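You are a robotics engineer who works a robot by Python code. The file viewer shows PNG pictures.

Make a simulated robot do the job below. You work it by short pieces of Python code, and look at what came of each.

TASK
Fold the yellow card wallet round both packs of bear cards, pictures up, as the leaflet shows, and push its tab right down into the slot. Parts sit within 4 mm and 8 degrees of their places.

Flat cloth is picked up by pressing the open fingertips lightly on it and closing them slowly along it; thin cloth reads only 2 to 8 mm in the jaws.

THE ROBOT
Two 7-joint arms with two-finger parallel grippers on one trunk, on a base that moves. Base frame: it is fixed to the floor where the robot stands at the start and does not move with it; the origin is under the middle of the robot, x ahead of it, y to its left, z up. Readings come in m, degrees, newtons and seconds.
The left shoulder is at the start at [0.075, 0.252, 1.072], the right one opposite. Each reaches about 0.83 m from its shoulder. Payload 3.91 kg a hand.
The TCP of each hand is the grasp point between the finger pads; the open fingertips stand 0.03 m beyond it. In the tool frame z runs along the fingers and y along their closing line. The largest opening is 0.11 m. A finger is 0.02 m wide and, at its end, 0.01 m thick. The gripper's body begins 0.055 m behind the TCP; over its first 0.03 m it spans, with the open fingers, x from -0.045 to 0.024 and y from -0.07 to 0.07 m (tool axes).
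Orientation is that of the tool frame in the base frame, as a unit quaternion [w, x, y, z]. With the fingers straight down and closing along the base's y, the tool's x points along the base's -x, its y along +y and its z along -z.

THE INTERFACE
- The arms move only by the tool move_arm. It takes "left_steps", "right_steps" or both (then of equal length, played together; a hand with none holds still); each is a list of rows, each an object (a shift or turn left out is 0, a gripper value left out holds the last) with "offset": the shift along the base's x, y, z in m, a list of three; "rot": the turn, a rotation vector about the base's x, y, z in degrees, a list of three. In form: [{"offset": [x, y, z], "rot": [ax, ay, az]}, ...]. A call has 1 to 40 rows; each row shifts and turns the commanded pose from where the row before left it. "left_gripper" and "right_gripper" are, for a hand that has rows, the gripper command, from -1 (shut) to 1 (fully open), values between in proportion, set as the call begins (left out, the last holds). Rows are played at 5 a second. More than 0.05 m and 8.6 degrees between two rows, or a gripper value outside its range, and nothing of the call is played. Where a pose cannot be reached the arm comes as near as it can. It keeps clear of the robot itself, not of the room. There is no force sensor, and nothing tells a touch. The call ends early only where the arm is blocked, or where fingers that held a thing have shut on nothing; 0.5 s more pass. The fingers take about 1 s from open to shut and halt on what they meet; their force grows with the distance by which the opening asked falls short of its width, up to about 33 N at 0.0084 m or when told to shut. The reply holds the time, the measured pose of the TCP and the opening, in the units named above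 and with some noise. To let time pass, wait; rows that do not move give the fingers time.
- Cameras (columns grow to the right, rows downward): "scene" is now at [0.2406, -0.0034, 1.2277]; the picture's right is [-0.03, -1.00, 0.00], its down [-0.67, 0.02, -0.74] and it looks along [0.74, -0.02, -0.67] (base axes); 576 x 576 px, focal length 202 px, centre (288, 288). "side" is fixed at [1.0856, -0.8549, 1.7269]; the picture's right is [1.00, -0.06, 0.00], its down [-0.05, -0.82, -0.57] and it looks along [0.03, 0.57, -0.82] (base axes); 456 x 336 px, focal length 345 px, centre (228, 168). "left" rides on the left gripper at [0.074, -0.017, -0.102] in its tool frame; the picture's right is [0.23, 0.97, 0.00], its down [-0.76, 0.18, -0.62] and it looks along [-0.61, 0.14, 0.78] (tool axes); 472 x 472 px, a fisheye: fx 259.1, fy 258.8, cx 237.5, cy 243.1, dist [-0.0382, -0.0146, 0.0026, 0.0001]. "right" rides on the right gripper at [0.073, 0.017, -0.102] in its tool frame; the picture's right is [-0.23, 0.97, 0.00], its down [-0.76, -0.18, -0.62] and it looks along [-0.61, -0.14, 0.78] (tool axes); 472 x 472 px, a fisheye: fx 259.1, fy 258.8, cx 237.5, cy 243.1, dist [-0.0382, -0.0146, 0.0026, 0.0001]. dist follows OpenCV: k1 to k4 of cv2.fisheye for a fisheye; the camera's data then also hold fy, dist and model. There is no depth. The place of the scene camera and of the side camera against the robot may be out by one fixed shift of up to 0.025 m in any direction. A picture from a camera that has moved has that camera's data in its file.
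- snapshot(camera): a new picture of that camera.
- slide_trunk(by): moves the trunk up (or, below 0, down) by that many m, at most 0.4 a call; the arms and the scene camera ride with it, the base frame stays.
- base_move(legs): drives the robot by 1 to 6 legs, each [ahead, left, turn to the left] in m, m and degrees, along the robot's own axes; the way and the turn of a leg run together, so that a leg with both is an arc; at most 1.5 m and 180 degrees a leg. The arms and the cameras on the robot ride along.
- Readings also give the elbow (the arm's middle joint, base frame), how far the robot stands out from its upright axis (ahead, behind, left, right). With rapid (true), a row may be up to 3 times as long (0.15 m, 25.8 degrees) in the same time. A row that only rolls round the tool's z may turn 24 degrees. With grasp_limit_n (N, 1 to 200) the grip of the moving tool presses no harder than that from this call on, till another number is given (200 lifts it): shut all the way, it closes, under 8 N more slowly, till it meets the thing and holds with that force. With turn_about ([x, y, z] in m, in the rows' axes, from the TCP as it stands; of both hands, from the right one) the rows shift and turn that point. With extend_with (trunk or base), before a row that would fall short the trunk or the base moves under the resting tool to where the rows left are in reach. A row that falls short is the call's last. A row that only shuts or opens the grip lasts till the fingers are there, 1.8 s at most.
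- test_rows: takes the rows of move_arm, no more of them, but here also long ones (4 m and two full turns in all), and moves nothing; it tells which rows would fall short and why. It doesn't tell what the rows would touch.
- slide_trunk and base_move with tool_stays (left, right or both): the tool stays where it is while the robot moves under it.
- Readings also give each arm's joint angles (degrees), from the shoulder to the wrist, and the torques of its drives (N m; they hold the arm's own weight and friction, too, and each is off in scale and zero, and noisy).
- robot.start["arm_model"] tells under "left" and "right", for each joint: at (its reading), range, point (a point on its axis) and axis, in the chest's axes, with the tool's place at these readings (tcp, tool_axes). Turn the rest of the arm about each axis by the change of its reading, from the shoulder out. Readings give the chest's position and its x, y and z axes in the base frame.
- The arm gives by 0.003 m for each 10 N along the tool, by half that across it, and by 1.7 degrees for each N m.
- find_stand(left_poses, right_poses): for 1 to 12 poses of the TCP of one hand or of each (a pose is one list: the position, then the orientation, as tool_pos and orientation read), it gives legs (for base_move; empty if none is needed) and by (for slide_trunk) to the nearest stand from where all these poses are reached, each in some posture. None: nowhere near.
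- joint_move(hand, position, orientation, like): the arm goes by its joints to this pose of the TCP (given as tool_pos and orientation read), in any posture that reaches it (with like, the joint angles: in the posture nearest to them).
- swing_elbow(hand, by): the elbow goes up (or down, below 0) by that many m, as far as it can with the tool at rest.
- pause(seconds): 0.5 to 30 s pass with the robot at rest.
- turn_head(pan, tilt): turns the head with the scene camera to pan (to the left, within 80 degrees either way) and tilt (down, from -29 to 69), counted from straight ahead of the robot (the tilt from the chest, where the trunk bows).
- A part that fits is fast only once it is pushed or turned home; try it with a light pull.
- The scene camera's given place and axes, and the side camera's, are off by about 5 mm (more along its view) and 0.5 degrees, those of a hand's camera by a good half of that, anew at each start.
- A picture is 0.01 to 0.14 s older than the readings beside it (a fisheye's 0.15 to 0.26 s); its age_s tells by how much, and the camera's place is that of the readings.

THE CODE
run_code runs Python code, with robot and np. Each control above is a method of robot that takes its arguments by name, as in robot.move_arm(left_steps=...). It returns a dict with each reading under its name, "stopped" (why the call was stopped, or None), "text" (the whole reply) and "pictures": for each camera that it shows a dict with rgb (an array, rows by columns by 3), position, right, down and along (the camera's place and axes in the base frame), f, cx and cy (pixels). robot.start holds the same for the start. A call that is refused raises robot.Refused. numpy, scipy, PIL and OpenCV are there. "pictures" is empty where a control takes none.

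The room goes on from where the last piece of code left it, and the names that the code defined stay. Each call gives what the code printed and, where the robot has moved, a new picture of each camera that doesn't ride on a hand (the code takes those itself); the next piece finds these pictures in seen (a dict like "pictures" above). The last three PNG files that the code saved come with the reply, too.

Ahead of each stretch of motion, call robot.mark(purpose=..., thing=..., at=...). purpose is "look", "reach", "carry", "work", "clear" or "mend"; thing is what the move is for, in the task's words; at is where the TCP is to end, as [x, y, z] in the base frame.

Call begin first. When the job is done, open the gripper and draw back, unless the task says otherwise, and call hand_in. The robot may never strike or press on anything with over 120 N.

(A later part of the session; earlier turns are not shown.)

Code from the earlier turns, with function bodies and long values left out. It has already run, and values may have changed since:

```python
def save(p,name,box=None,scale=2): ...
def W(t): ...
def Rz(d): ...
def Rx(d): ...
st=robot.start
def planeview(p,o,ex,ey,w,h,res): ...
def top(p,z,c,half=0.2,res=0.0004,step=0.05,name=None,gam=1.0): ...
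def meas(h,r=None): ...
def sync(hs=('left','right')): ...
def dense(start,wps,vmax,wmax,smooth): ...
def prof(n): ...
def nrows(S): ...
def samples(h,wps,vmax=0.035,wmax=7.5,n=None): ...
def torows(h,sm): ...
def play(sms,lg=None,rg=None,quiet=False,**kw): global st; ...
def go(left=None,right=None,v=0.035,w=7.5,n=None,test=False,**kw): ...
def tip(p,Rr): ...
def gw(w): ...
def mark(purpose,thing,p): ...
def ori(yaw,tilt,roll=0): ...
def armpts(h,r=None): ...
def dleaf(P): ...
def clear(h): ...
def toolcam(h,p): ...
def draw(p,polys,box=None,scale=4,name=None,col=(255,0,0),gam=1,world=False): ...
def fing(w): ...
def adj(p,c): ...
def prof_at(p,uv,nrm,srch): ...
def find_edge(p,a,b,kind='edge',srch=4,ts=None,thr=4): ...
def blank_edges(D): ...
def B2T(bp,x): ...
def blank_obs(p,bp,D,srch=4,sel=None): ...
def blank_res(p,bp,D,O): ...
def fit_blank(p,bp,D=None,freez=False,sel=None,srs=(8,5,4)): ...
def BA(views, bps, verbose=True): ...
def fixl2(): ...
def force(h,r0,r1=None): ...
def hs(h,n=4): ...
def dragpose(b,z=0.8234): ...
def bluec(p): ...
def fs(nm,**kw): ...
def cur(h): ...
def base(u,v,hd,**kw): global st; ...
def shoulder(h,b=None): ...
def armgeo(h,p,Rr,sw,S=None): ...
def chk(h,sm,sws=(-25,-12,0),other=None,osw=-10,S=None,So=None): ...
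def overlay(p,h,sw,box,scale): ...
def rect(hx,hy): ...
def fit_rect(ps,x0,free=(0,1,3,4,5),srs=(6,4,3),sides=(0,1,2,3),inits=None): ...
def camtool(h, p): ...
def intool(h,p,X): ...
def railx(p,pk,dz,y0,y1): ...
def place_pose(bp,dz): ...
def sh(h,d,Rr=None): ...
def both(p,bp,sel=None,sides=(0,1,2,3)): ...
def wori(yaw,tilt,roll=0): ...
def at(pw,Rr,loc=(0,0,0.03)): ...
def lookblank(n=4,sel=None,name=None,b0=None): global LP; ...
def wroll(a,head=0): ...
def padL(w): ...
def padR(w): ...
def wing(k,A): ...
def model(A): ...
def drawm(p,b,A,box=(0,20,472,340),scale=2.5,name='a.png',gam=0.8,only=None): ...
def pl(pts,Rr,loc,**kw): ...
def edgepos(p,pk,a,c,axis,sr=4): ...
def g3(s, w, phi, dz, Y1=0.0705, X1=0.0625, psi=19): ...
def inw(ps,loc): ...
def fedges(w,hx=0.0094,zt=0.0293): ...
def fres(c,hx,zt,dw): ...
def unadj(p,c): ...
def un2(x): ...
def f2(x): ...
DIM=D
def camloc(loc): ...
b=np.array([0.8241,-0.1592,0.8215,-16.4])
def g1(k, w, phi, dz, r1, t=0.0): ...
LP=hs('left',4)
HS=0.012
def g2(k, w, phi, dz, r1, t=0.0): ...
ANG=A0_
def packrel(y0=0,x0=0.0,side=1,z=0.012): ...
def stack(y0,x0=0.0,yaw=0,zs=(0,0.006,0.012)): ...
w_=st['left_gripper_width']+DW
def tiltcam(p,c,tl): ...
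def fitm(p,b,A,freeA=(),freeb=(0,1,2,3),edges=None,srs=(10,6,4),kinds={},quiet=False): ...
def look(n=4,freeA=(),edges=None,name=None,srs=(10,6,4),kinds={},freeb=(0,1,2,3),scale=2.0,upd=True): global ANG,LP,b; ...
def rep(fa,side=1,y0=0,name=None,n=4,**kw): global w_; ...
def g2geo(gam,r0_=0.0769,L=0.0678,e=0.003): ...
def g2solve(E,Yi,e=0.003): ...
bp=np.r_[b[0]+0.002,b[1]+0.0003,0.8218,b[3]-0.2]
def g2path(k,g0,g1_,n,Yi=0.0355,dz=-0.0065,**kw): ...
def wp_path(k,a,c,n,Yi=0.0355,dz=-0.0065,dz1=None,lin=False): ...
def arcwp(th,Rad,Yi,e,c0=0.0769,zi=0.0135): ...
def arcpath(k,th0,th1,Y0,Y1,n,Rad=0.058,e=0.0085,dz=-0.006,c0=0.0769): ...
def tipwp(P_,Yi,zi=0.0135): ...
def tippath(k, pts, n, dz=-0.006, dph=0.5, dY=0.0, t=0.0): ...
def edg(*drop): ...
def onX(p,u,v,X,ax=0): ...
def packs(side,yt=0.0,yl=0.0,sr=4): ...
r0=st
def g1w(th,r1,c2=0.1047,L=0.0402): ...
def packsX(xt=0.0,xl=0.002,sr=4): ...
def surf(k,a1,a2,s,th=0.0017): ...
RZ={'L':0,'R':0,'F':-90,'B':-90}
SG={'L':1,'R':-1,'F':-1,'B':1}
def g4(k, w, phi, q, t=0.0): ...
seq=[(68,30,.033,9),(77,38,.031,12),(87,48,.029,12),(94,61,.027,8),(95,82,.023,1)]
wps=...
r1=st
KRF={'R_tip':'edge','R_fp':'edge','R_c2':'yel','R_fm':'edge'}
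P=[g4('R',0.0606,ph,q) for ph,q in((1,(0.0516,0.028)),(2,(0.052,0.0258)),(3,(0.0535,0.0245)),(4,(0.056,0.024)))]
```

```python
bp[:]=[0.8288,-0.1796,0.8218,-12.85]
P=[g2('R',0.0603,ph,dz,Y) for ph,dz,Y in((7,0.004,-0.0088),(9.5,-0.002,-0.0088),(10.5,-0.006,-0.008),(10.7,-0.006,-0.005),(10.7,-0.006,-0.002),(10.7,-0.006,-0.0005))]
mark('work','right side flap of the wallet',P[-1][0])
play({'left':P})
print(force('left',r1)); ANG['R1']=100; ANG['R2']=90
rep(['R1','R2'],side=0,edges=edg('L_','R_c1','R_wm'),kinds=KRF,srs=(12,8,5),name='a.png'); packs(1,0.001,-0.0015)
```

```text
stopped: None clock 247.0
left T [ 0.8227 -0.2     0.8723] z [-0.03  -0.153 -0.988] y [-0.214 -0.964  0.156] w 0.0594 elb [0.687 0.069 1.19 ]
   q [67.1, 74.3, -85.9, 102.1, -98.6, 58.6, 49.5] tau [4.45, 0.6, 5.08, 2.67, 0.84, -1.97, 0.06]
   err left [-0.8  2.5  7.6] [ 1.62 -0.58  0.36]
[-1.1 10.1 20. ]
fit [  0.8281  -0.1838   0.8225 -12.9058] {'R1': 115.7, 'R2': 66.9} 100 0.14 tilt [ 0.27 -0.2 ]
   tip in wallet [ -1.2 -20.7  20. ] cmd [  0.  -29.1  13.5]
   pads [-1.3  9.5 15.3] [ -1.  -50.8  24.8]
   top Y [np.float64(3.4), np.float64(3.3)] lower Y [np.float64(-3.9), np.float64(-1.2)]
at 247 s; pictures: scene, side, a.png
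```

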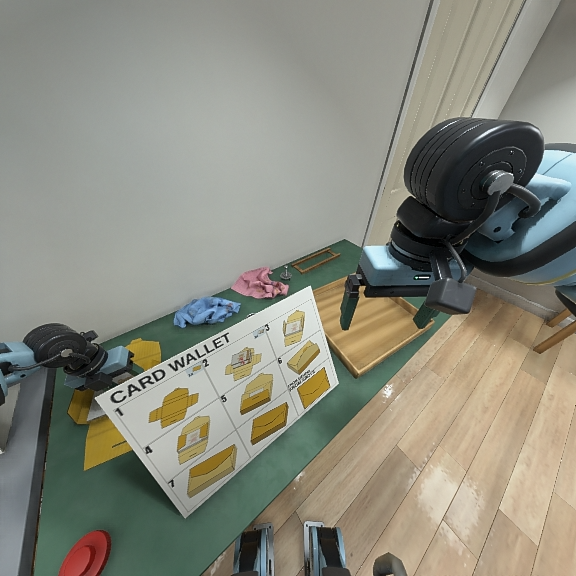

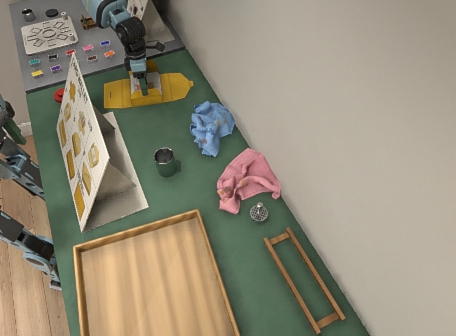

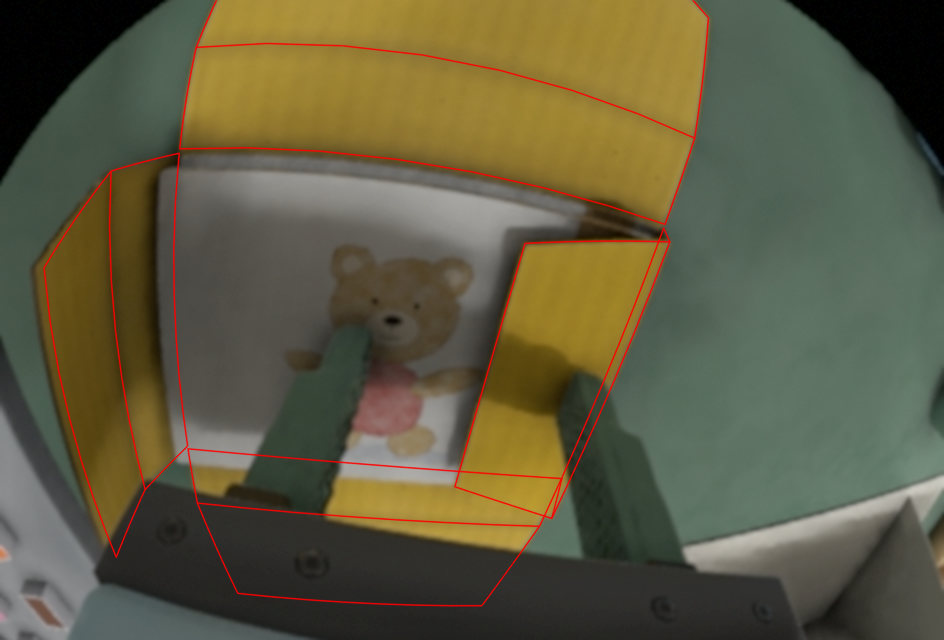

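```python
bp[:]=[0.8290,-0.1838,0.8218,-12.9]
play({'left':[g2('R',0.0666,10.2,-0.006,-0.0085),g2('R',0.0666,10.0,-0.006,-0.0085)]},lg=gw(0.0655),grasp_limit_n=15)
print(force('left',r1)); ANG['R1']=102; ANG['R2']=88
rep(['R1','R2'],side=0,edges=edg('L_','R_c1','R_wm'),kinds=KRF,srs=(12,8,5),name='a.png'); packs(1,0.003,-0.0015)
```

```text
stopped: None clock 247.4
left T [ 0.8215 -0.2029  0.8714] z [-0.035 -0.154 -0.987] y [-0.214 -0.964  0.158] w 0.0647 elb [0.689 0.068 1.19 ]
   q [67.3, 74.0, -85.8, 102.0, -98.5, 58.9, 49.7] tau [3.92, 3.14, 4.47, 1.19, -0.06, -1.13, 0.03]
   err left [-3.2 -0.5  6.5] [ 0.9  -0.17  0.39]
[-2.9  5.1 20. ]
fit [  0.8269  -0.1855   0.8228 -12.9299] {'R1': 112.4, 'R2': 70.8} 97 0.12 tilt [-0.03 -0.18]
   tip in wallet [ -1.1 -21.9  20.3] cmd [  0.  -24.3  13.5]
   pads [-1.3 10.9 15. ] [ -0.9 -54.6  25.6]
   top Y [np.float64(3.4), np.float64(3.6)] lower Y [np.float64(-1.4), np.float64(-0.2)]
at 247 s; pictures: scene, side, a.png
```

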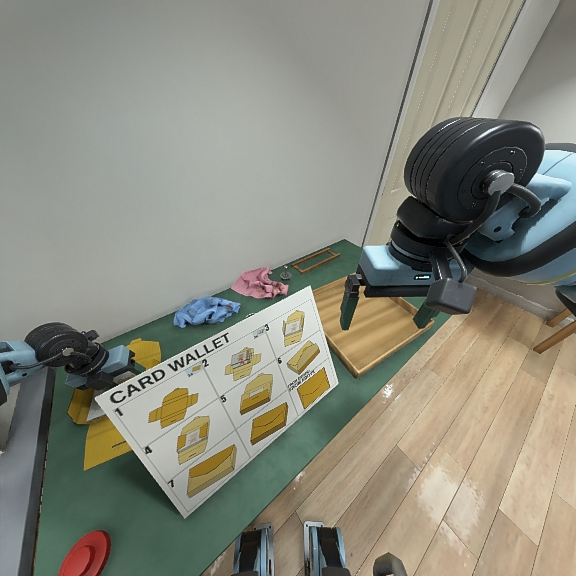

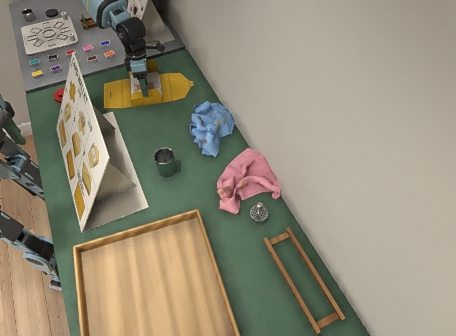

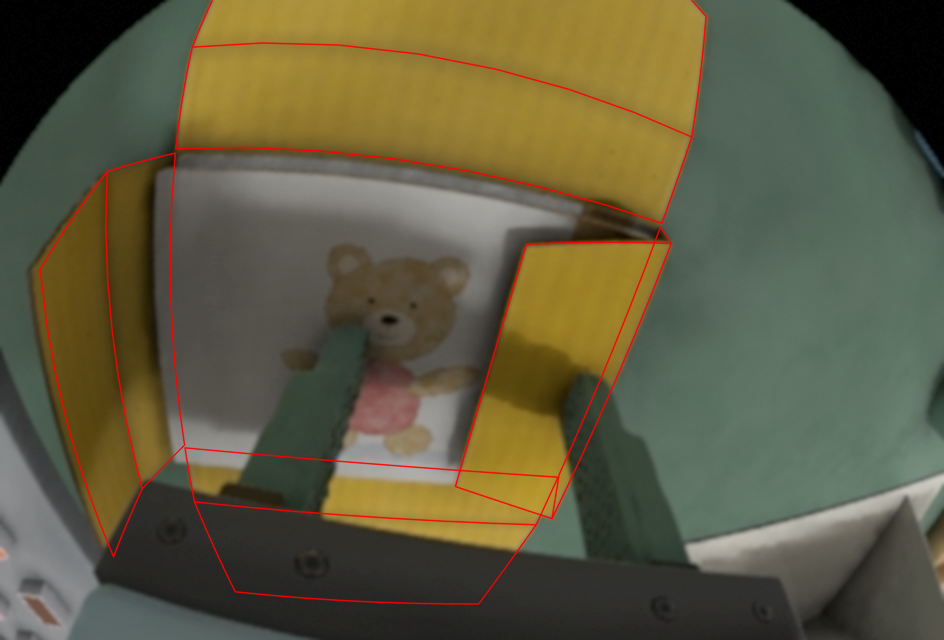

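```python
bp[:]=[0.8285,-0.1850,0.8218,-12.9]
play({'left':[g2('R',0.0596,9.5,-0.0065,-0.0095),g2('R',0.0596,8,-0.007,-0.0100),g2('R',0.0596,6.3,-0.007,-0.0105)]},lg=gw(0.058),grasp_limit_n=15)
print(force('left',r1)); ANG['R1']=114; ANG['R2']=80
rep(['R1','R2'],side=0,edges=edg('L_','R_c1','R_wm'),kinds=KRF,srs=(12,8,5),name='a.png'); packs(1,0.003,-0.0015)
```

```text
stopped: None clock 248.4
left T [ 0.8232 -0.201   0.8699] z [-0.021 -0.115 -0.993] y [-0.216 -0.97   0.117] w 0.058 elb [0.689 0.062 1.19 ]
   q [67.5, 73.2, -86.1, 102.2, -101.1, 60.8, 51.9] tau [1.43, 1.86, 2.74, 0.84, -0.2, -0.79, 0.0]
   err left [-1.7 -0.5  8.9] [-0.44 -0.18  0.39]
[-2.5  4.5 26.3]
fit [  0.8276  -0.1838   0.8217 -12.8637] {'R1': 114.9, 'R2': 81.8} 98 0.15 tilt [ 0.59 -0.12]
   tip in wallet [ -1.  -20.7  18.2] cmd [ -0.  -19.1   9.4]
   pads [-1.2  8.9 15.1] [ -0.9 -50.4  21.3]
   top Y [np.float64(3.5), np.float64(3.6)] lower Y [np.float64(-3.0), np.float64(0.4)]
at 248 s; pictures: scene, side, a.png
```

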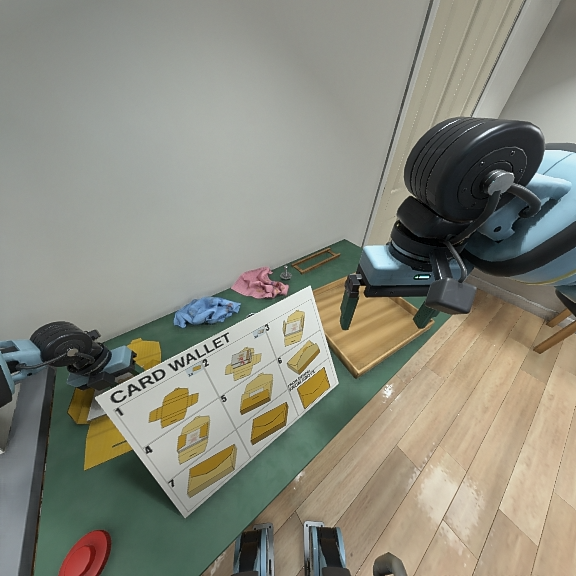

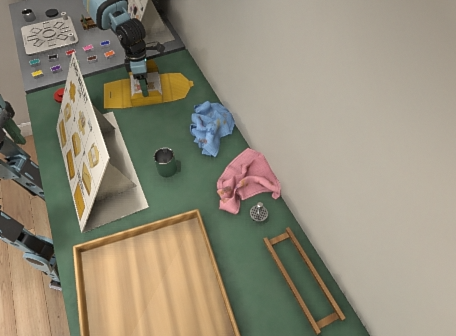

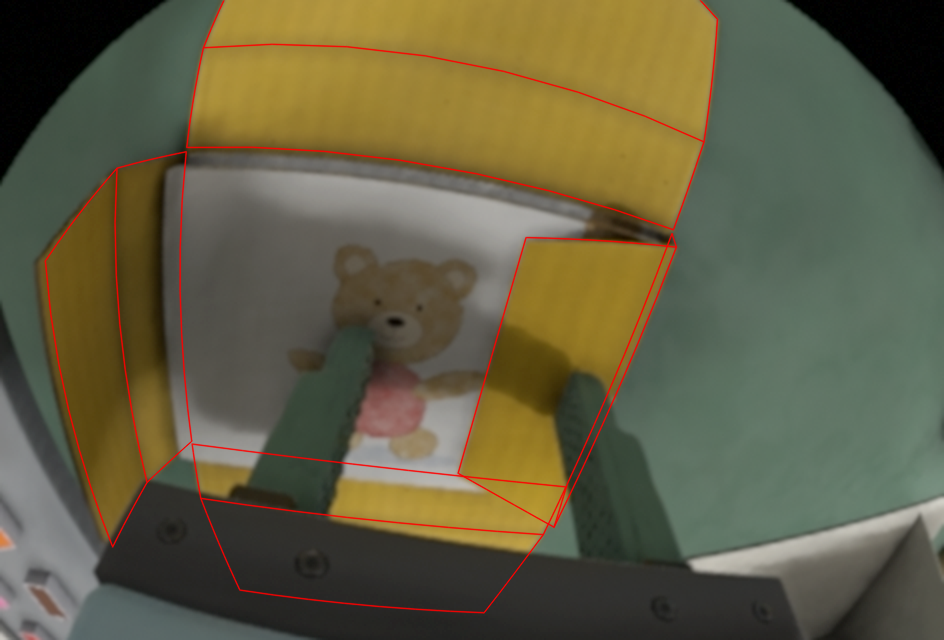

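```python
bp[:]=[0.8288,-0.1840,0.8218,-12.9]
play({'left':[g2('R',0.0596,7.3,-0.007,-0.008)]},quiet=True)
play({'left':[g2('R',0.0671,7.6,-0.007,-0.008),g2('R',0.0671,7.6,-0.007,-0.008)]},lg=gw(0.066),grasp_limit_n=20)
print(force('left',r1)); ANG['R1']=102; ANG['R2']=95
rep(['R1','R2'],side=0,edges=edg('L_','R_c1','R_wm'),kinds=KRF,srs=(12,8,5),name='a.png'); packs(1,0.003,-0.0015)
```

```text
stopped: None clock 249.3
left T [ 0.823  -0.2024  0.8709] z [-0.02  -0.121 -0.992] y [-0.216 -0.969  0.123] w 0.066 elb [0.691 0.061 1.188]
   q [67.5, 73.1, -85.9, 102.2, -100.7, 60.6, 51.7] tau [2.57, -0.25, 3.61, 2.65, 0.33, -1.34, 0.17]
   err left [-1.1  2.4  8.6] [ 0.46 -0.47  0.4 ]
[-0.8  8.2 24.3]
fit [  0.827   -0.1838   0.8216 -12.8988] {'R1': 103.6, 'R2': 94.7} 97 0.15 tilt [ 0.58 -0.  ]
   tip in wallet [ -0.9 -22.6  19.1] cmd [ -0.  -25.3  10.8]
   pads [-1.1 11.  15.3] [ -0.8 -56.2  23. ]
   top Y [np.float64(5.1), np.float64(4.8)] lower Y [np.float64(-1.8), np.float64(0.3)]
at 249 s; pictures: scene, side, a.png
```

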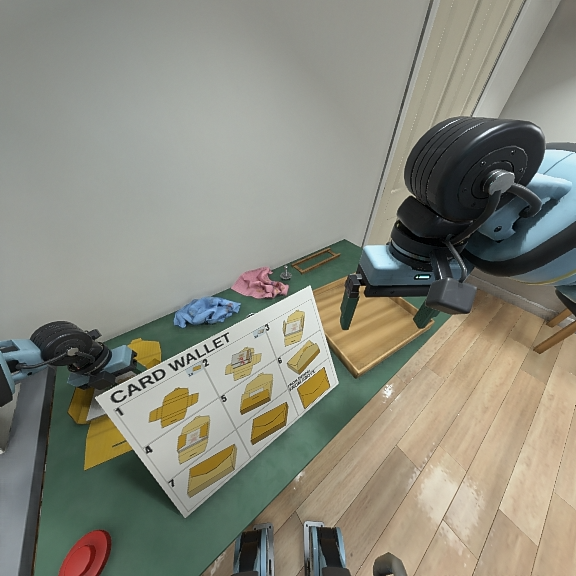

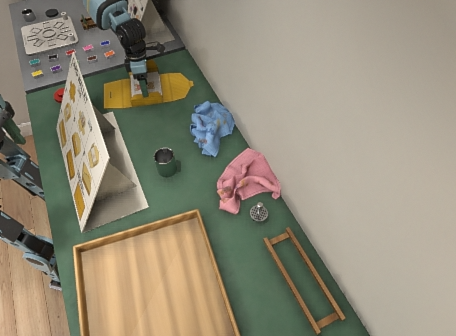

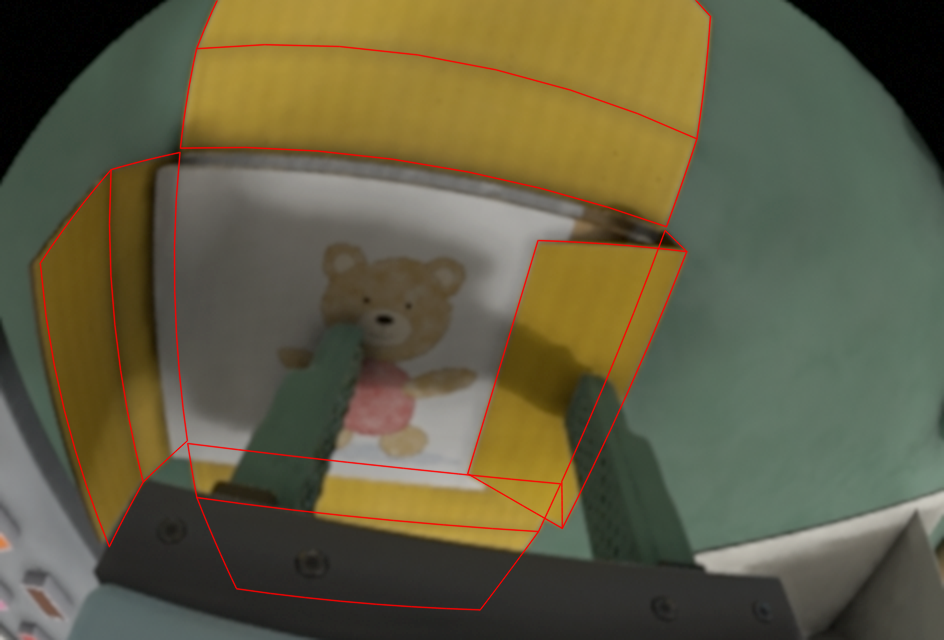

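```python
play({'left':[g2('R',0.0746,7.0,-0.007,-0.007),g2('R',0.0746,6.9,-0.007,-0.0055),g2('R',0.0746,6.8,-0.007,-0.004)]},lg=gw(0.073),grasp_limit_n=20)
print(force('left',r1)); ANG['R1']=84; ANG['R2']=115
rep(['R1','R2'],side=0,edges=edg('L_','R_c1','R_wm'),kinds=KRF,srs=(12,8,5),name='a.png'); packs(1,0.003,-0.0015)
```

```text
stopped: None clock 250.2
left T [ 0.8209 -0.2119  0.8711] z [-0.024 -0.112 -0.993] y [-0.217 -0.969  0.114] w 0.0742 elb [0.694 0.057 1.184]
   q [67.8, 71.9, -85.9, 102.4, -101.6, 61.8, 53.3] tau [3.38, 1.05, 3.36, 1.35, 0.17, -0.96, 0.2]
   err left [-1.3  0.9  8.9] [ 0.22 -0.11  0.27]
[-1.4  5.7 22.8]
fit [  0.8272  -0.184    0.822  -12.8669] {'R1': 76.3, 'R2': 122.6} 97 0.16 tilt [ 0.43 -0.03]
   tip in wallet [ -0.8 -31.6  19. ] cmd [ -0.  -33.   10.6]
   pads [-1.   6.1 15. ] [ -0.6 -69.3  23. ]
   top Y [np.float64(0.7), np.float64(0.6)] lower Y [nan, np.float64(0.4)]
at 250 s; pictures: scene, side, a.png
```

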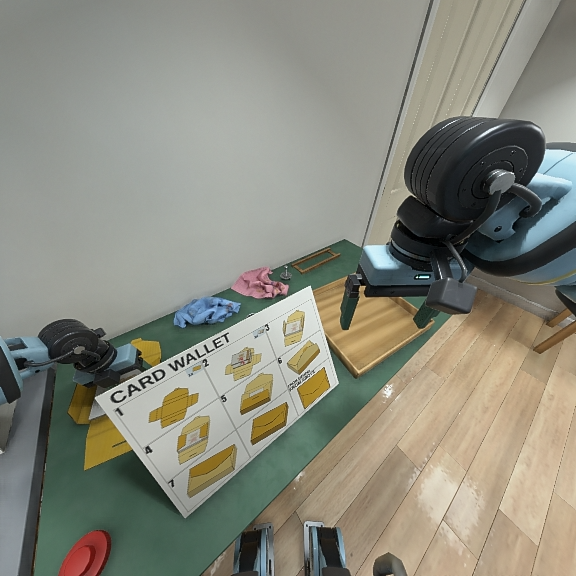

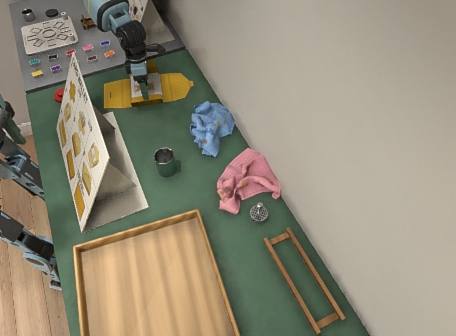

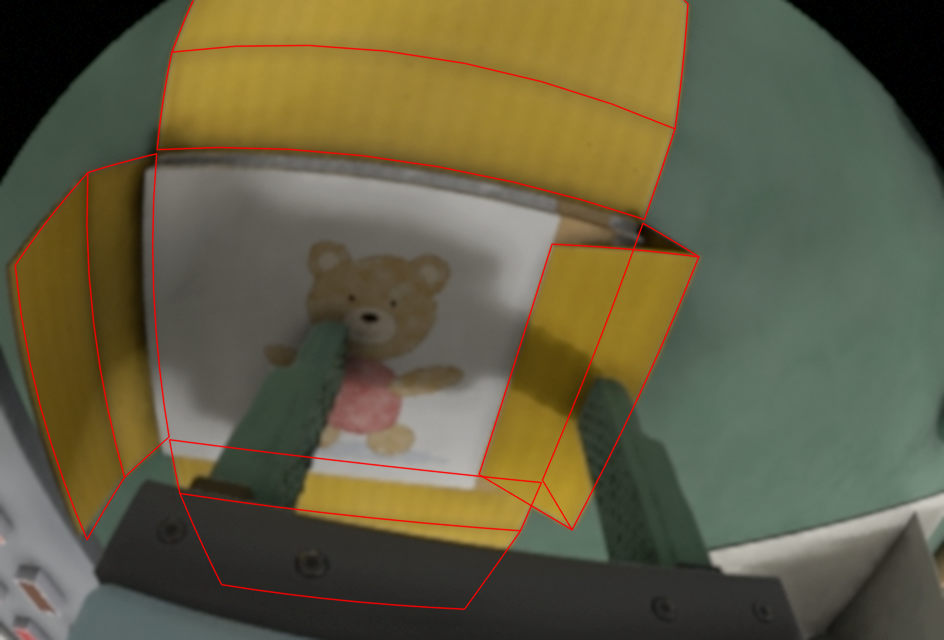

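```python
w=0.0758
mark('reach','left side flap of the wallet',g4('L',w,8,(0.089,0.059))[0])
play({'left':[g2('R',w,ph,dz,-0.0058) for ph,dz in((7,-0.002),(7.5,0.004),(8,0.014))]},quiet=True)
go(left=[g4('R',w,5,(0.072,0.060)),g4('R',w,0,(0.045,0.080)),g4('L',w,6,(0.090,0.080)),g4('L',w,8,(0.094,0.068)),g4('L',w,8,(0.091,0.060))],n=8)
r1=st; ANG['R1']=68; ANG['R2']=68; ANG['L1']=68; ANG['L2']=27
KLF={'L_tip':'edge','L_fp':'edge','L_c2':'yel','L_fm':'edge'}
rep(['R1','R2'],side=0,edges=edg('L_','R_c','R_wm'),kinds=KRF,srs=(12,8,5),name='a.png')
```

```text
stopped: None clock 253.9
left T [ 0.8377 -0.1358  0.9077] z [ 0.033  0.134 -0.99 ] y [-0.216 -0.967 -0.138] w 0.0731 elb [0.679 0.081 1.206]
   q [70.1, 77.9, -84.2, 105.6, -107.7, 76.0, 52.9] tau [9.12, 4.1, 10.36, 1.59, -0.02, 0.21, 0.02]
   err left [-2.   0.3  0.3] [-0.11 -0.14  0.25]
fit [  0.8273  -0.1844   0.8247 -12.8127] {'R1': 65.2, 'R2': 62.3} 95 0.11 tilt [ 0.22 -0.13]
   tip in wallet [-1.7 53.5 53.7] cmd [-0.  53.3 55.9]
   pads [-1.9 90.5 59. ] [-1.5 16.6 48.5]
at 254 s; pictures: scene, side, a.png
```

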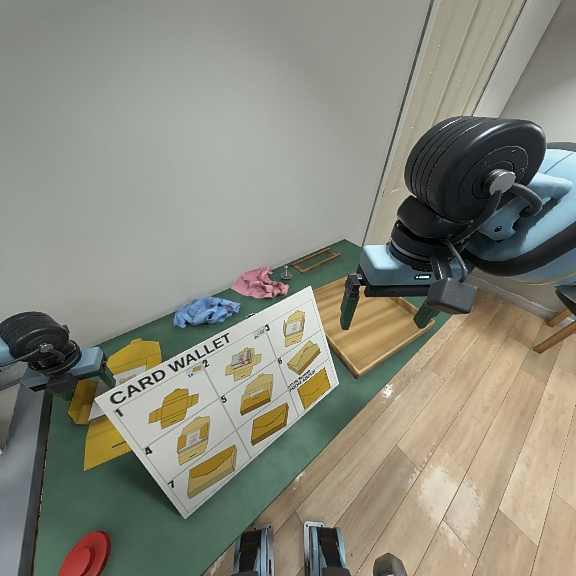

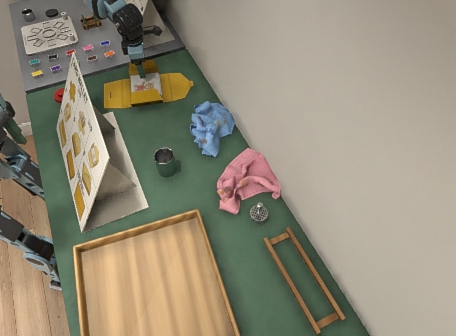

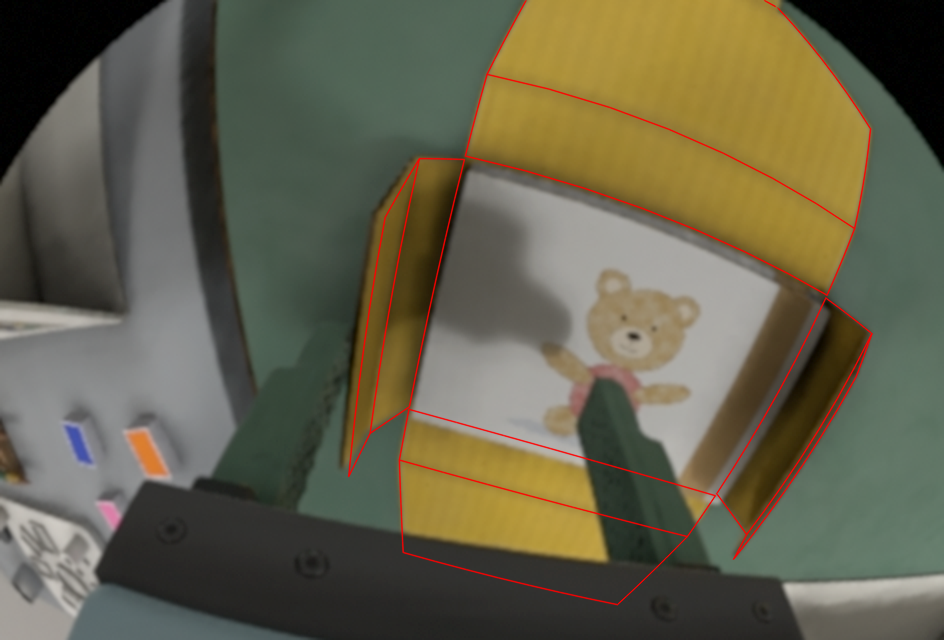

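```python
bp[:]=[0.8288,-0.1843,0.8218,-12.85]; w=0.0747
wps=[g4('L',w,ph,q) for ph,q in((9,(0.0855,0.0587)),(12,(0.072,0.056)),(16,(0.059,0.049)),(17.5,(0.0515,0.0405)))]
Yi=0.0515-w*np.cos(np.radians(17.5)); print(Yi, inw(wps[-1],(0,w/2,0.0312)))
wps+=[g2('L',w,15,-0.004,Yi),g2('L',w,10,-0.006,Yi),g2('L',w,6.0,-0.007,Yi)]
mark('work','left side flap of the wallet',wps[-1][0])
go(left=wps,n=13)
print(force('left',r1)); ANG['L1']=102; ANG['L2']=95
KLF={'L_tip':'edge','L_fp':'edge','L_c2':'edge','L_fm':'edge','L_c1':'edge'}
rep(['L1','L2'],side=0,edges=edg('R_','L_c1','L_wm','L_wp'),kinds=KLF,srs=(12,8,5),name='a.png'); packrel(0,side=-1)
```

```text
-0.01974265622089256 [ -0.  -19.7  18. ]
stopped: None clock 256.9
left T [ 0.8291 -0.1718  0.8706] z [ 0.029  0.102 -0.994] y [-0.217 -0.97  -0.106] w 0.0716 elb [0.693 0.056 1.184]
   q [68.2, 71.6, -86.8, 102.3, -109.7, 71.7, 56.8] tau [2.75, 2.29, 3.31, 1.04, -0.25, -0.95, 0.16]
   err left [-2.9 -1.4  9. ] [-0.02 -0.36  0.19]
[-2.6  1.8 24. ]
fit [  0.8278  -0.1841   0.8226 -12.7529] {'L1': 108.8, 'L2': 86.9} 95 0.13 tilt [0.04 0.12]
   tip in wallet [-1.4 15.5 18.5] cmd [ 0.  17.4  9.9]
   pads [-1.5 51.9 22.5] [ -1.3 -20.9  14.6]
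   pack Y [-2.1 -2.4] X [0.4 0.5]
at 257 s; pictures: scene, side, a.png
```

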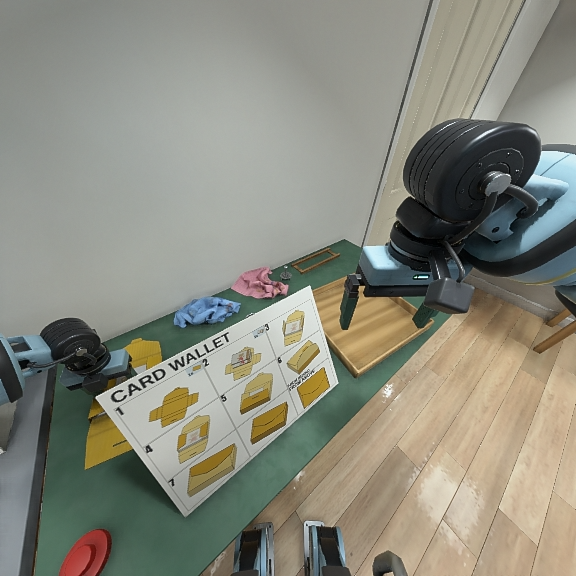

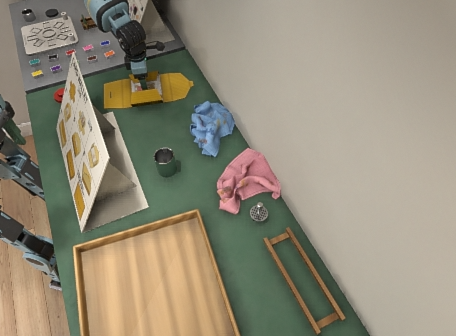

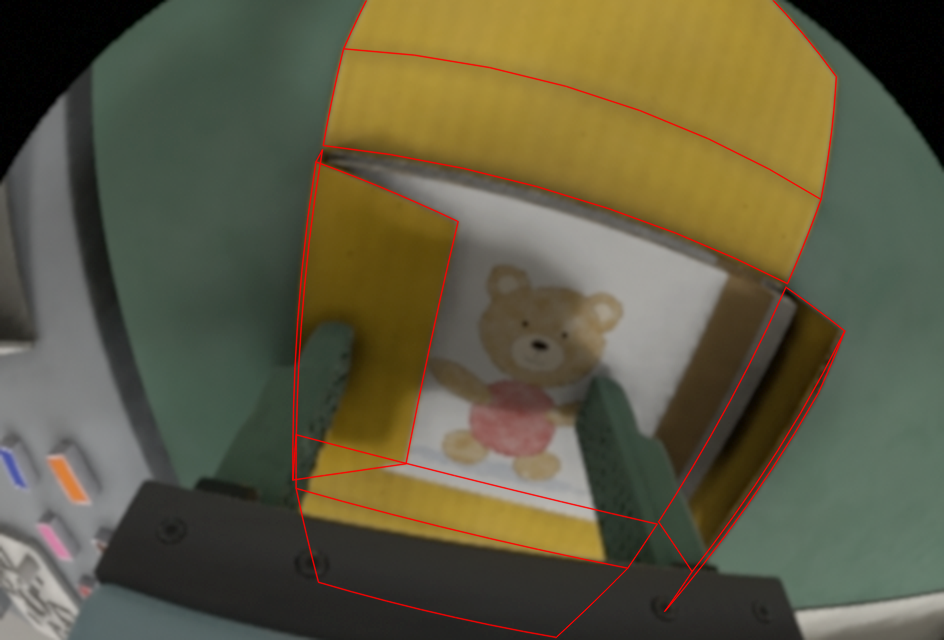

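```python
play({'left':[g2('L',0.0770,6.3,-0.007,-0.0185)]},quiet=True)
play({'left':[g2('L',0.0816,6.4,-0.007,-0.018),g2('L',0.0836,6.3,-0.007,-0.0175)]},lg=gw(0.080),grasp_limit_n=30)
play({'left':[g2('L',0.0906,5.3,-0.007,-0.0178),g2('L',0.0906,4.7,-0.007,-0.0178)]},lg=gw(0.089))
print(force('left',r1)); ANG['L1']=70; ANG['L2']=128
rep(['L1','L2'],side=0,edges=edg('R_','L_c1','L_wm','L_wp'),kinds=KLF,srs=(12,8,5),name='a.png'); packrel(0,side=-1)
```

```text
stopped: None clock 258.0
left T [ 0.8307 -0.1706  0.8698] z [ 0.019  0.103 -0.995] y [-0.218 -0.97  -0.104] w 0.0805 elb [0.694 0.059 1.188]
   q [68.2, 71.7, -86.6, 101.8, -108.9, 71.9, 56.0] tau [3.55, 5.12, 2.99, -1.33, -1.44, 0.17, -0.08]
   err left [-2.7 -6.5  7.5] [-0.25  0.28  0.22]
stopped: None clock 258.7
left T [ 0.8314 -0.1631  0.8702] z [ 0.019  0.084 -0.996] y [-0.212 -0.973 -0.086] w 0.0905 elb [0.689 0.063 1.192]
   q [67.7, 73.1, -86.4, 101.7, -108.2, 70.1, 54.7] tau [2.32, 2.88, 3.16, 0.66, -0.61, -0.99, 0.11]
   err left [-2.9 -3.1  9. ] [ 0.22 -0.11  0.55]
[-4.1  1.3 25.7]
fit [  0.827   -0.183    0.822  -12.8836] {'L1': 72.3, 'L2': 124.5} 98 0.09 tilt [-0.33 -0.08]
   tip in wallet [-1.  23.8 18.4] cmd [ 0.  27.3  9.5]
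   pads [-1.5 69.7 22.1] [ -0.6 -22.1  14.7]
   pack Y [-3.5 -3.9] X [1.  0.9]
at 259 s; pictures: scene, side, a.png
```

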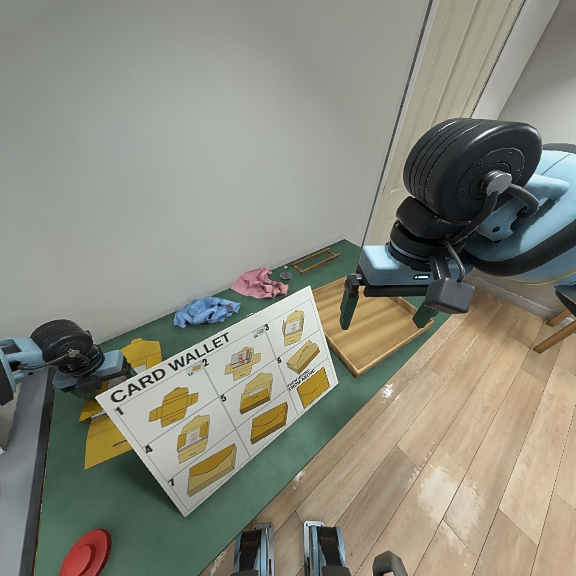

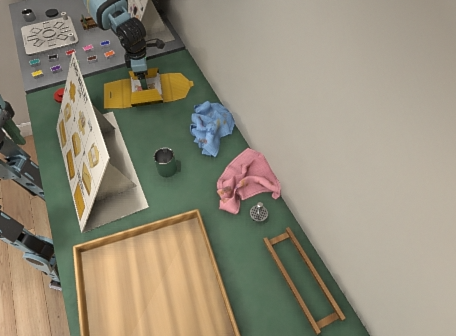

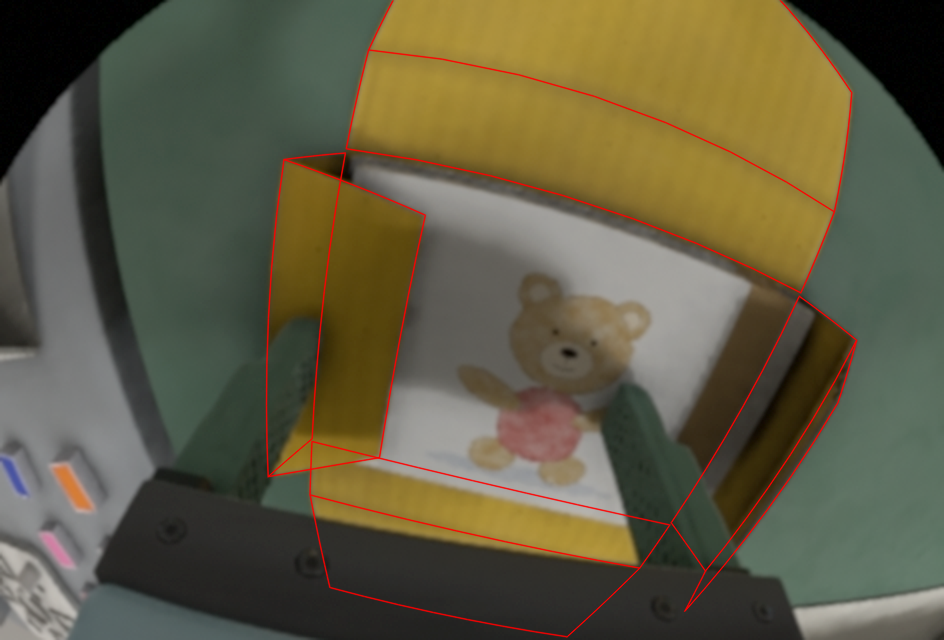

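```python
play({'left':[g2('L',0.0906,4.3,-0.007,-0.016),g2('L',0.0906,3.9,-0.0065,-0.0145)]})
print(force('left',r1)); ANG['L1']=65; ANG['L2']=131
rep(['L1','L2'],side=0,edges=edg('R_','L_c1','L_wm','L_wp'),kinds=KLF,srs=(12,8,5)); packrel(0,side=-1); packs(-1,0,0); packsX(0,0.002)
print(robot.start['arm_model']['left']['range'])
```

```text
stopped: None clock 259.4
left T [ 0.8331 -0.1558  0.8698] z [ 0.015  0.062 -0.998] y [-0.215 -0.975 -0.064] w 0.0905 elb [0.687 0.069 1.19 ]
   q [67.3, 74.0, -86.3, 101.3, -107.1, 68.8, 53.1] tau [3.11, 1.94, 3.89, 1.06, -0.41, -1.4, -0.08]
   err left [-2.   0.5  8.8] [-0.23 -0.01  0.43]
[-4.2  3.4 25.1]
fit [  0.8275  -0.1838   0.8222 -12.9603] {'L1': 59.7, 'L2': 133.8} 97 0.11 tilt [-0.01 -0.05]
   tip in wallet [-1.  29.4 17.3] cmd [-0.  30.7  9.3]
   pads [-1.5 75.3 20.4] [ -0.5 -16.6  14.2]
   pack Y [2.2 2. ] X [1.1 1.2]
   top Y [np.float64(1.9), np.float64(1.9)] lower Y [np.float64(-2.6), np.float64(-2.7)]
   top X near [1.2, 1.3, 1.4] far [1.2, 1.1, 1.0] lower far foot [-0.2, -0.1, -0.1]
[[-66.0, 170.0], [-23.0, 147.0], [-147.0, 147.0], [2.0, 144.0], [-164.0, 164.0], [-115.0, 115.0], [-172.0, 172.0]]
at 259 s; pictures: scene, side
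```

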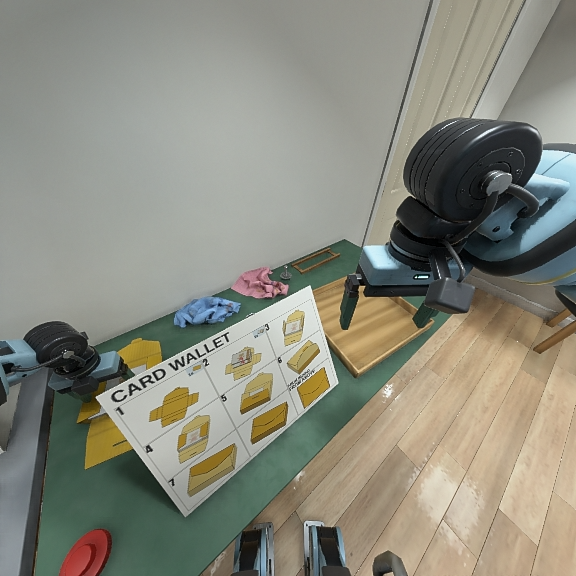

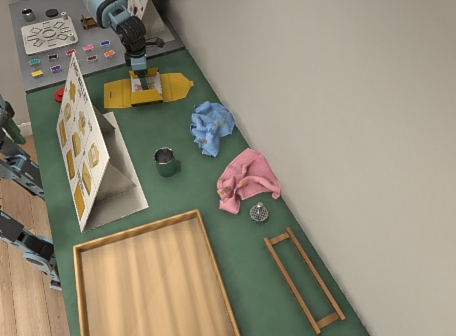

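```python
CAM=90
def frm(k):
    if k in 'LR': return 0,{'L':1,'R':-1}[k]
    return CAM,{'F':1,'B':-1}[k]*(1 if CAM>0 else -1)
def hand(k,phi):
    rz,s=frm(k); return rz,s,Rz(bp[3]+rz)@Rx(s*phi)@ori(0,0)
def g1(k,w,phi,dz,r1,t=0.0):
    rz,s,Rr=hand(k,phi); return at(Rz(rz)@[t,s*r1,dz],Rr,(0,s*(w/2+0.01),0.03))
def g2(k,w,phi,dz,r1,t=0.0):
    rz,s,Rr=hand(k,phi); return at(Rz(rz)@[t,s*r1,HS+dz+0.01*max(0,np.sin(np.radians(phi)))],Rr,(0,s*w/2,0.03))
def g4(k,w,phi,q,t=0.0):
    rz,s,Rr=hand(k,phi); return at(Rz(rz)@[t,s*q[0],q[1]],Rr,(0,-s*w/2,0.0312))
for CAM in (90,-90):
    wps=[at([0,0.03,0.08],wroll(0)),g1('F',0.085,-1,0.05,0.06),g1('F',0.085,-1,0.0,0.06),g1('F',0.078,21,0,0.06),g1('F',0.075,42,0,0.06),g2('F',0.11,-5,0,0.009)]
    print(CAM,robot.test_rows(left_steps=torows('left',wps))['text'][:400]); chk('left',wps)
```

```text
90 every row is in reach
sw -25 leaf 0.047 (row 1 pt 25) other arm 0.381 (row 0) ext 0.519
sw -12 leaf 0.047 (row 1 pt 25) other arm 0.381 (row 0) ext 0.519
sw 0 leaf 0.047 (row 1 pt 25) other arm 0.381 (row 0) ext 0.519
-90 every row is in reach
sw -25 leaf 0.047 (row 1 pt 25) other arm 0.381 (row 0) ext 0.519
sw -12 leaf 0.047 (row 1 pt 25) other arm 0.381 (row 0) ext 0.519
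sw 0 leaf 0.047 (row 1 pt 25) other arm 0.381 (row 0) ext 0.519
at 259 s; pictures: scene, side
```

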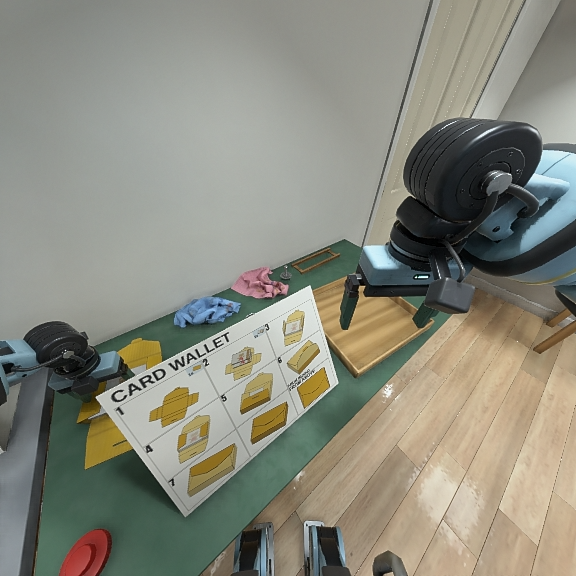

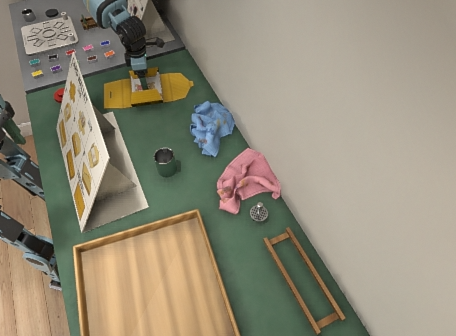

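```python
CAM=90; w=0.092
Ph=g1('F',0.0835,-1.3,0.005,0.063)
mark('reach','front wall and slot flap of the wallet',Ph[0])
play({'left':[g2('L',w,ph,dz,Y) for ph,dz,Y in((4.3,-0.005,-0.019),(5,-0.001,-0.0195),(6,0.004,-0.019),(7,0.016,-0.017))]},quiet=True)
go(left=[g4('L',w,4,(0.078,0.060)),at([-0.03,0.02,0.082],wori(20,0)),at([-0.085,0.005,0.065],wori(65,0)),g1('F',0.0835,-1,0.025,0.063),Ph],n=16,lg=gw(0.082),grasp_limit_n=200)
r0=st; ANG.update(L1=65,L2=70)
rep(['F1'],side=0,edges=edg('R_','L_'),srs=(12,8,5),name='a.png')
```

```text
stopped: None clock 265.5
left T [ 0.713  -0.1583  0.8548] z [ 0.017 -0.007 -1.   ] y [ 0.975 -0.219  0.018] w 0.0823 elb [0.659 0.105 1.204]
   q [60.5, 81.8, -90.9, 124.5, -120.6, 61.3, 162.6] tau [5.71, 5.64, 8.69, 3.38, 0.03, 0.08, 0.07]
   err left [-3.3  0.3 -0.8] [-0.1   0.29  0.17]
fit [  0.8266  -0.1829   0.8237 -12.1326] {'F1': 0.4} 82 0.18 tilt [0.26 0.48]
   tip in wallet [-115.6    0.3    2.5] cmd [-114.7    0.     3.8]
   pads [-157.5    0.6    2. ] [-73.7   0.1   3. ]
at 265 s; pictures: scene, side, a.png
```

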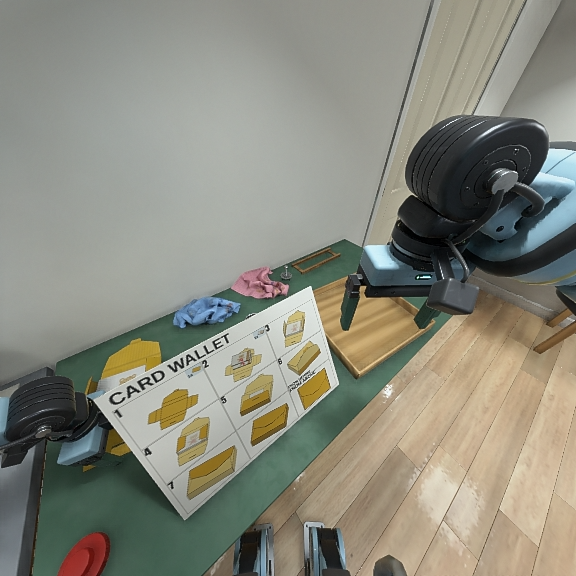

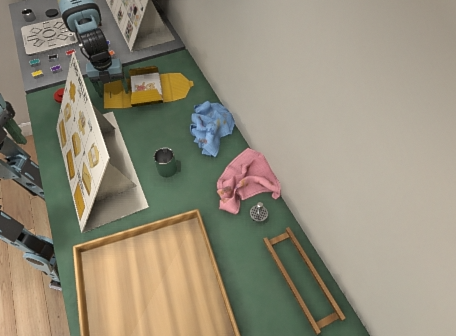

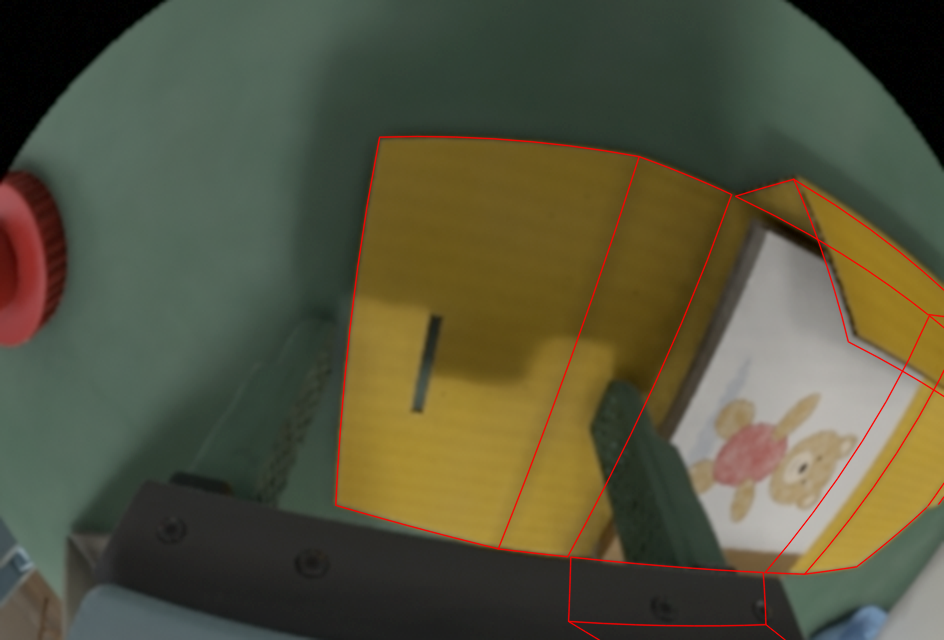

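```python
def flatv(p,x0,x1,y0,y1,z=0,res=0.0001,name='b.png',gam=0.8):
    o=W(B2T(b,[x1,y1,z])); ex=W(B2T(b,[0,-1,0]))-W(B2T(b,[0,0,0])); ey=W(B2T(b,[-1,0,0]))-W(B2T(b,[0,0,0]))
    im=planeview(p,o,ex,ey,y1-y0,x1-x0,res); 
    if name: save((255*(im/255.)**gam),name,None,1)
    return im
im=flatv(LP,-0.140,-0.118,-0.025,0.025,res=0.00005).astype(float)
ch=(im[...,0]-im[...,2])/(im.sum(2)+1)
for c in(300,500,700):
    pr=ch[:,c-40:c+40].mean(1); th=(pr.max()+pr.min())/2; i=np.where(pr<th)[0]; print('slot X',-118-i[0]*0.05,-118-i[-1]*0.05)
i0=int(i.mean()); pr=ch[i0-8:i0+8].mean(0); i=np.where(pr<(pr.max()+pr.min())/2)[0]; print('slot Y',25-i[0]*0.05,25-i[-1]*0.05)
bp[3]=-12.6
mark('work','front wall and slot flap of the wallet',g1('F',0.078,15,-0.007,0.06)[0])
play({'left':[g1('F',0.0835,-1.5,dz,r) for dz,r in((0.003,0.0605),(-0.001,0.060),(-0.0045,0.060))]})
print(force('left',r0)); ANG['F1']=0; NS=edg('R_','L_'); rep(['F2'],side=0,edges=NS,srs=(10,6,4),n=2)
play({'left':[g1('F',w,-1.4,-0.0045,r) for w,r in((0.0825,0.0595),(0.0815,0.059),(0.0815,0.0585),(0.0815,0.0585))]},lg=gw(0.050),grasp_limit_n=7.9)
print(force('left',r0)); rep(['F2'],side=0,edges=NS,srs=(10,6,4),n=2)
FW=dict(c2=0.0869,L=0.0663)
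if abs(camloc((0,-w_/2,0.03))[0]+153.2)<1.2:
    P=[]
    for th in [0.5,1.5,3,6,10,15,20]:
        w,ph=g1w(th,0.062,**FW); P.append(g1('F',w,ph+0.4,-0.0045-0.003*min(1,th/6),0.0585))
    play({'left':P})
    print(force('left',r0)); ANG['F2']=18; rep(['F2'],side=0,edges=NS,name='a.png',srs=(24,12,6,4))
```

```text
slot X -127.5 -129.85
slot X -127.25 -130.35
slot X -127.35 -130.65
slot Y 15.9 -16.35
stopped: None clock 266.2
left T [ 0.7172 -0.1593  0.8504] z [ 0.019 -0.006 -1.   ] y [ 0.976 -0.217  0.02 ] w 0.0822 elb [0.662 0.104 1.199]
   q [60.2, 81.1, -90.8, 123.3, -120.6, 61.0, 162.3] tau [3.06, 3.5, 5.71, 1.81, -0.11, -0.58, 0.03]
   err left [-1.8  0.4  4.5] [-0.01  0.38  0.08]
[-1.3  2.8 15.9]
fit [  0.8263  -0.1842   0.8207 -12.7388] {'F2': 5.2} 83 0.2 tilt [-0.02  0.91]
   tip in wallet [-112.9   -0.1    2.4] cmd [-111.7    0.    -5.9]
   pads [-154.8   -0.2    2.2] [-71.    0.    2.5]
stopped: None clock 267.1
left T [ 0.7172 -0.1594  0.8503] z [ 0.02  -0.003 -1.   ] y [ 0.976 -0.217  0.02 ] w 0.0809 elb [0.662 0.102 1.2  ]
   q [60.2, 81.0, -90.7, 123.3, -120.5, 61.2, 162.2] tau [5.09, 4.41, 7.09, 0.73, -1.0, -0.85, 0.04]
   err left [-4.3  0.9  4.2] [0.13 0.23 0.08]
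[-5.6  3.4 15.2]
fit [  0.8257  -0.1841   0.8206 -12.703 ] {'F2': 5.9} 81 0.2 tilt [0.05 1.06]
   tip in wallet [-112.4   -0.1    2.7] cmd [-109.2   -0.    -5.7]
   pads [-153.6   -0.2    2.7] [-71.1  -0.    2.7]
stopped: None clock 269.8
left T [ 0.7312 -0.1627  0.8595] z [-0.216  0.043 -0.975] y [ 0.953 -0.21  -0.22 ] w 0.0655 elb [0.678 0.084 1.192]
   q [63.5, 77.1, -87.7, 113.0, -99.6, 69.6, 147.9] tau [3.34, 3.89, 5.14, 2.76, 1.07, 0.03, 0.04]
   err left [-0.4 -0.1  4.1] [-0.53 -1.11  0.26]
[4.7 0.7 7.6]
fit [  0.8246  -0.1839   0.8231 -12.3336] {'F2': 0.3} 69 0.11 tilt [0.19 0.44]
   tip in wallet [-103.    -0.1    9.3] cmd [-106.9   -0.     4.5]
   pads [-135.7    0.    16.9] [-70.4  -0.2   1.6]
at 270 s; pictures: scene, side, b.png, a.png
```

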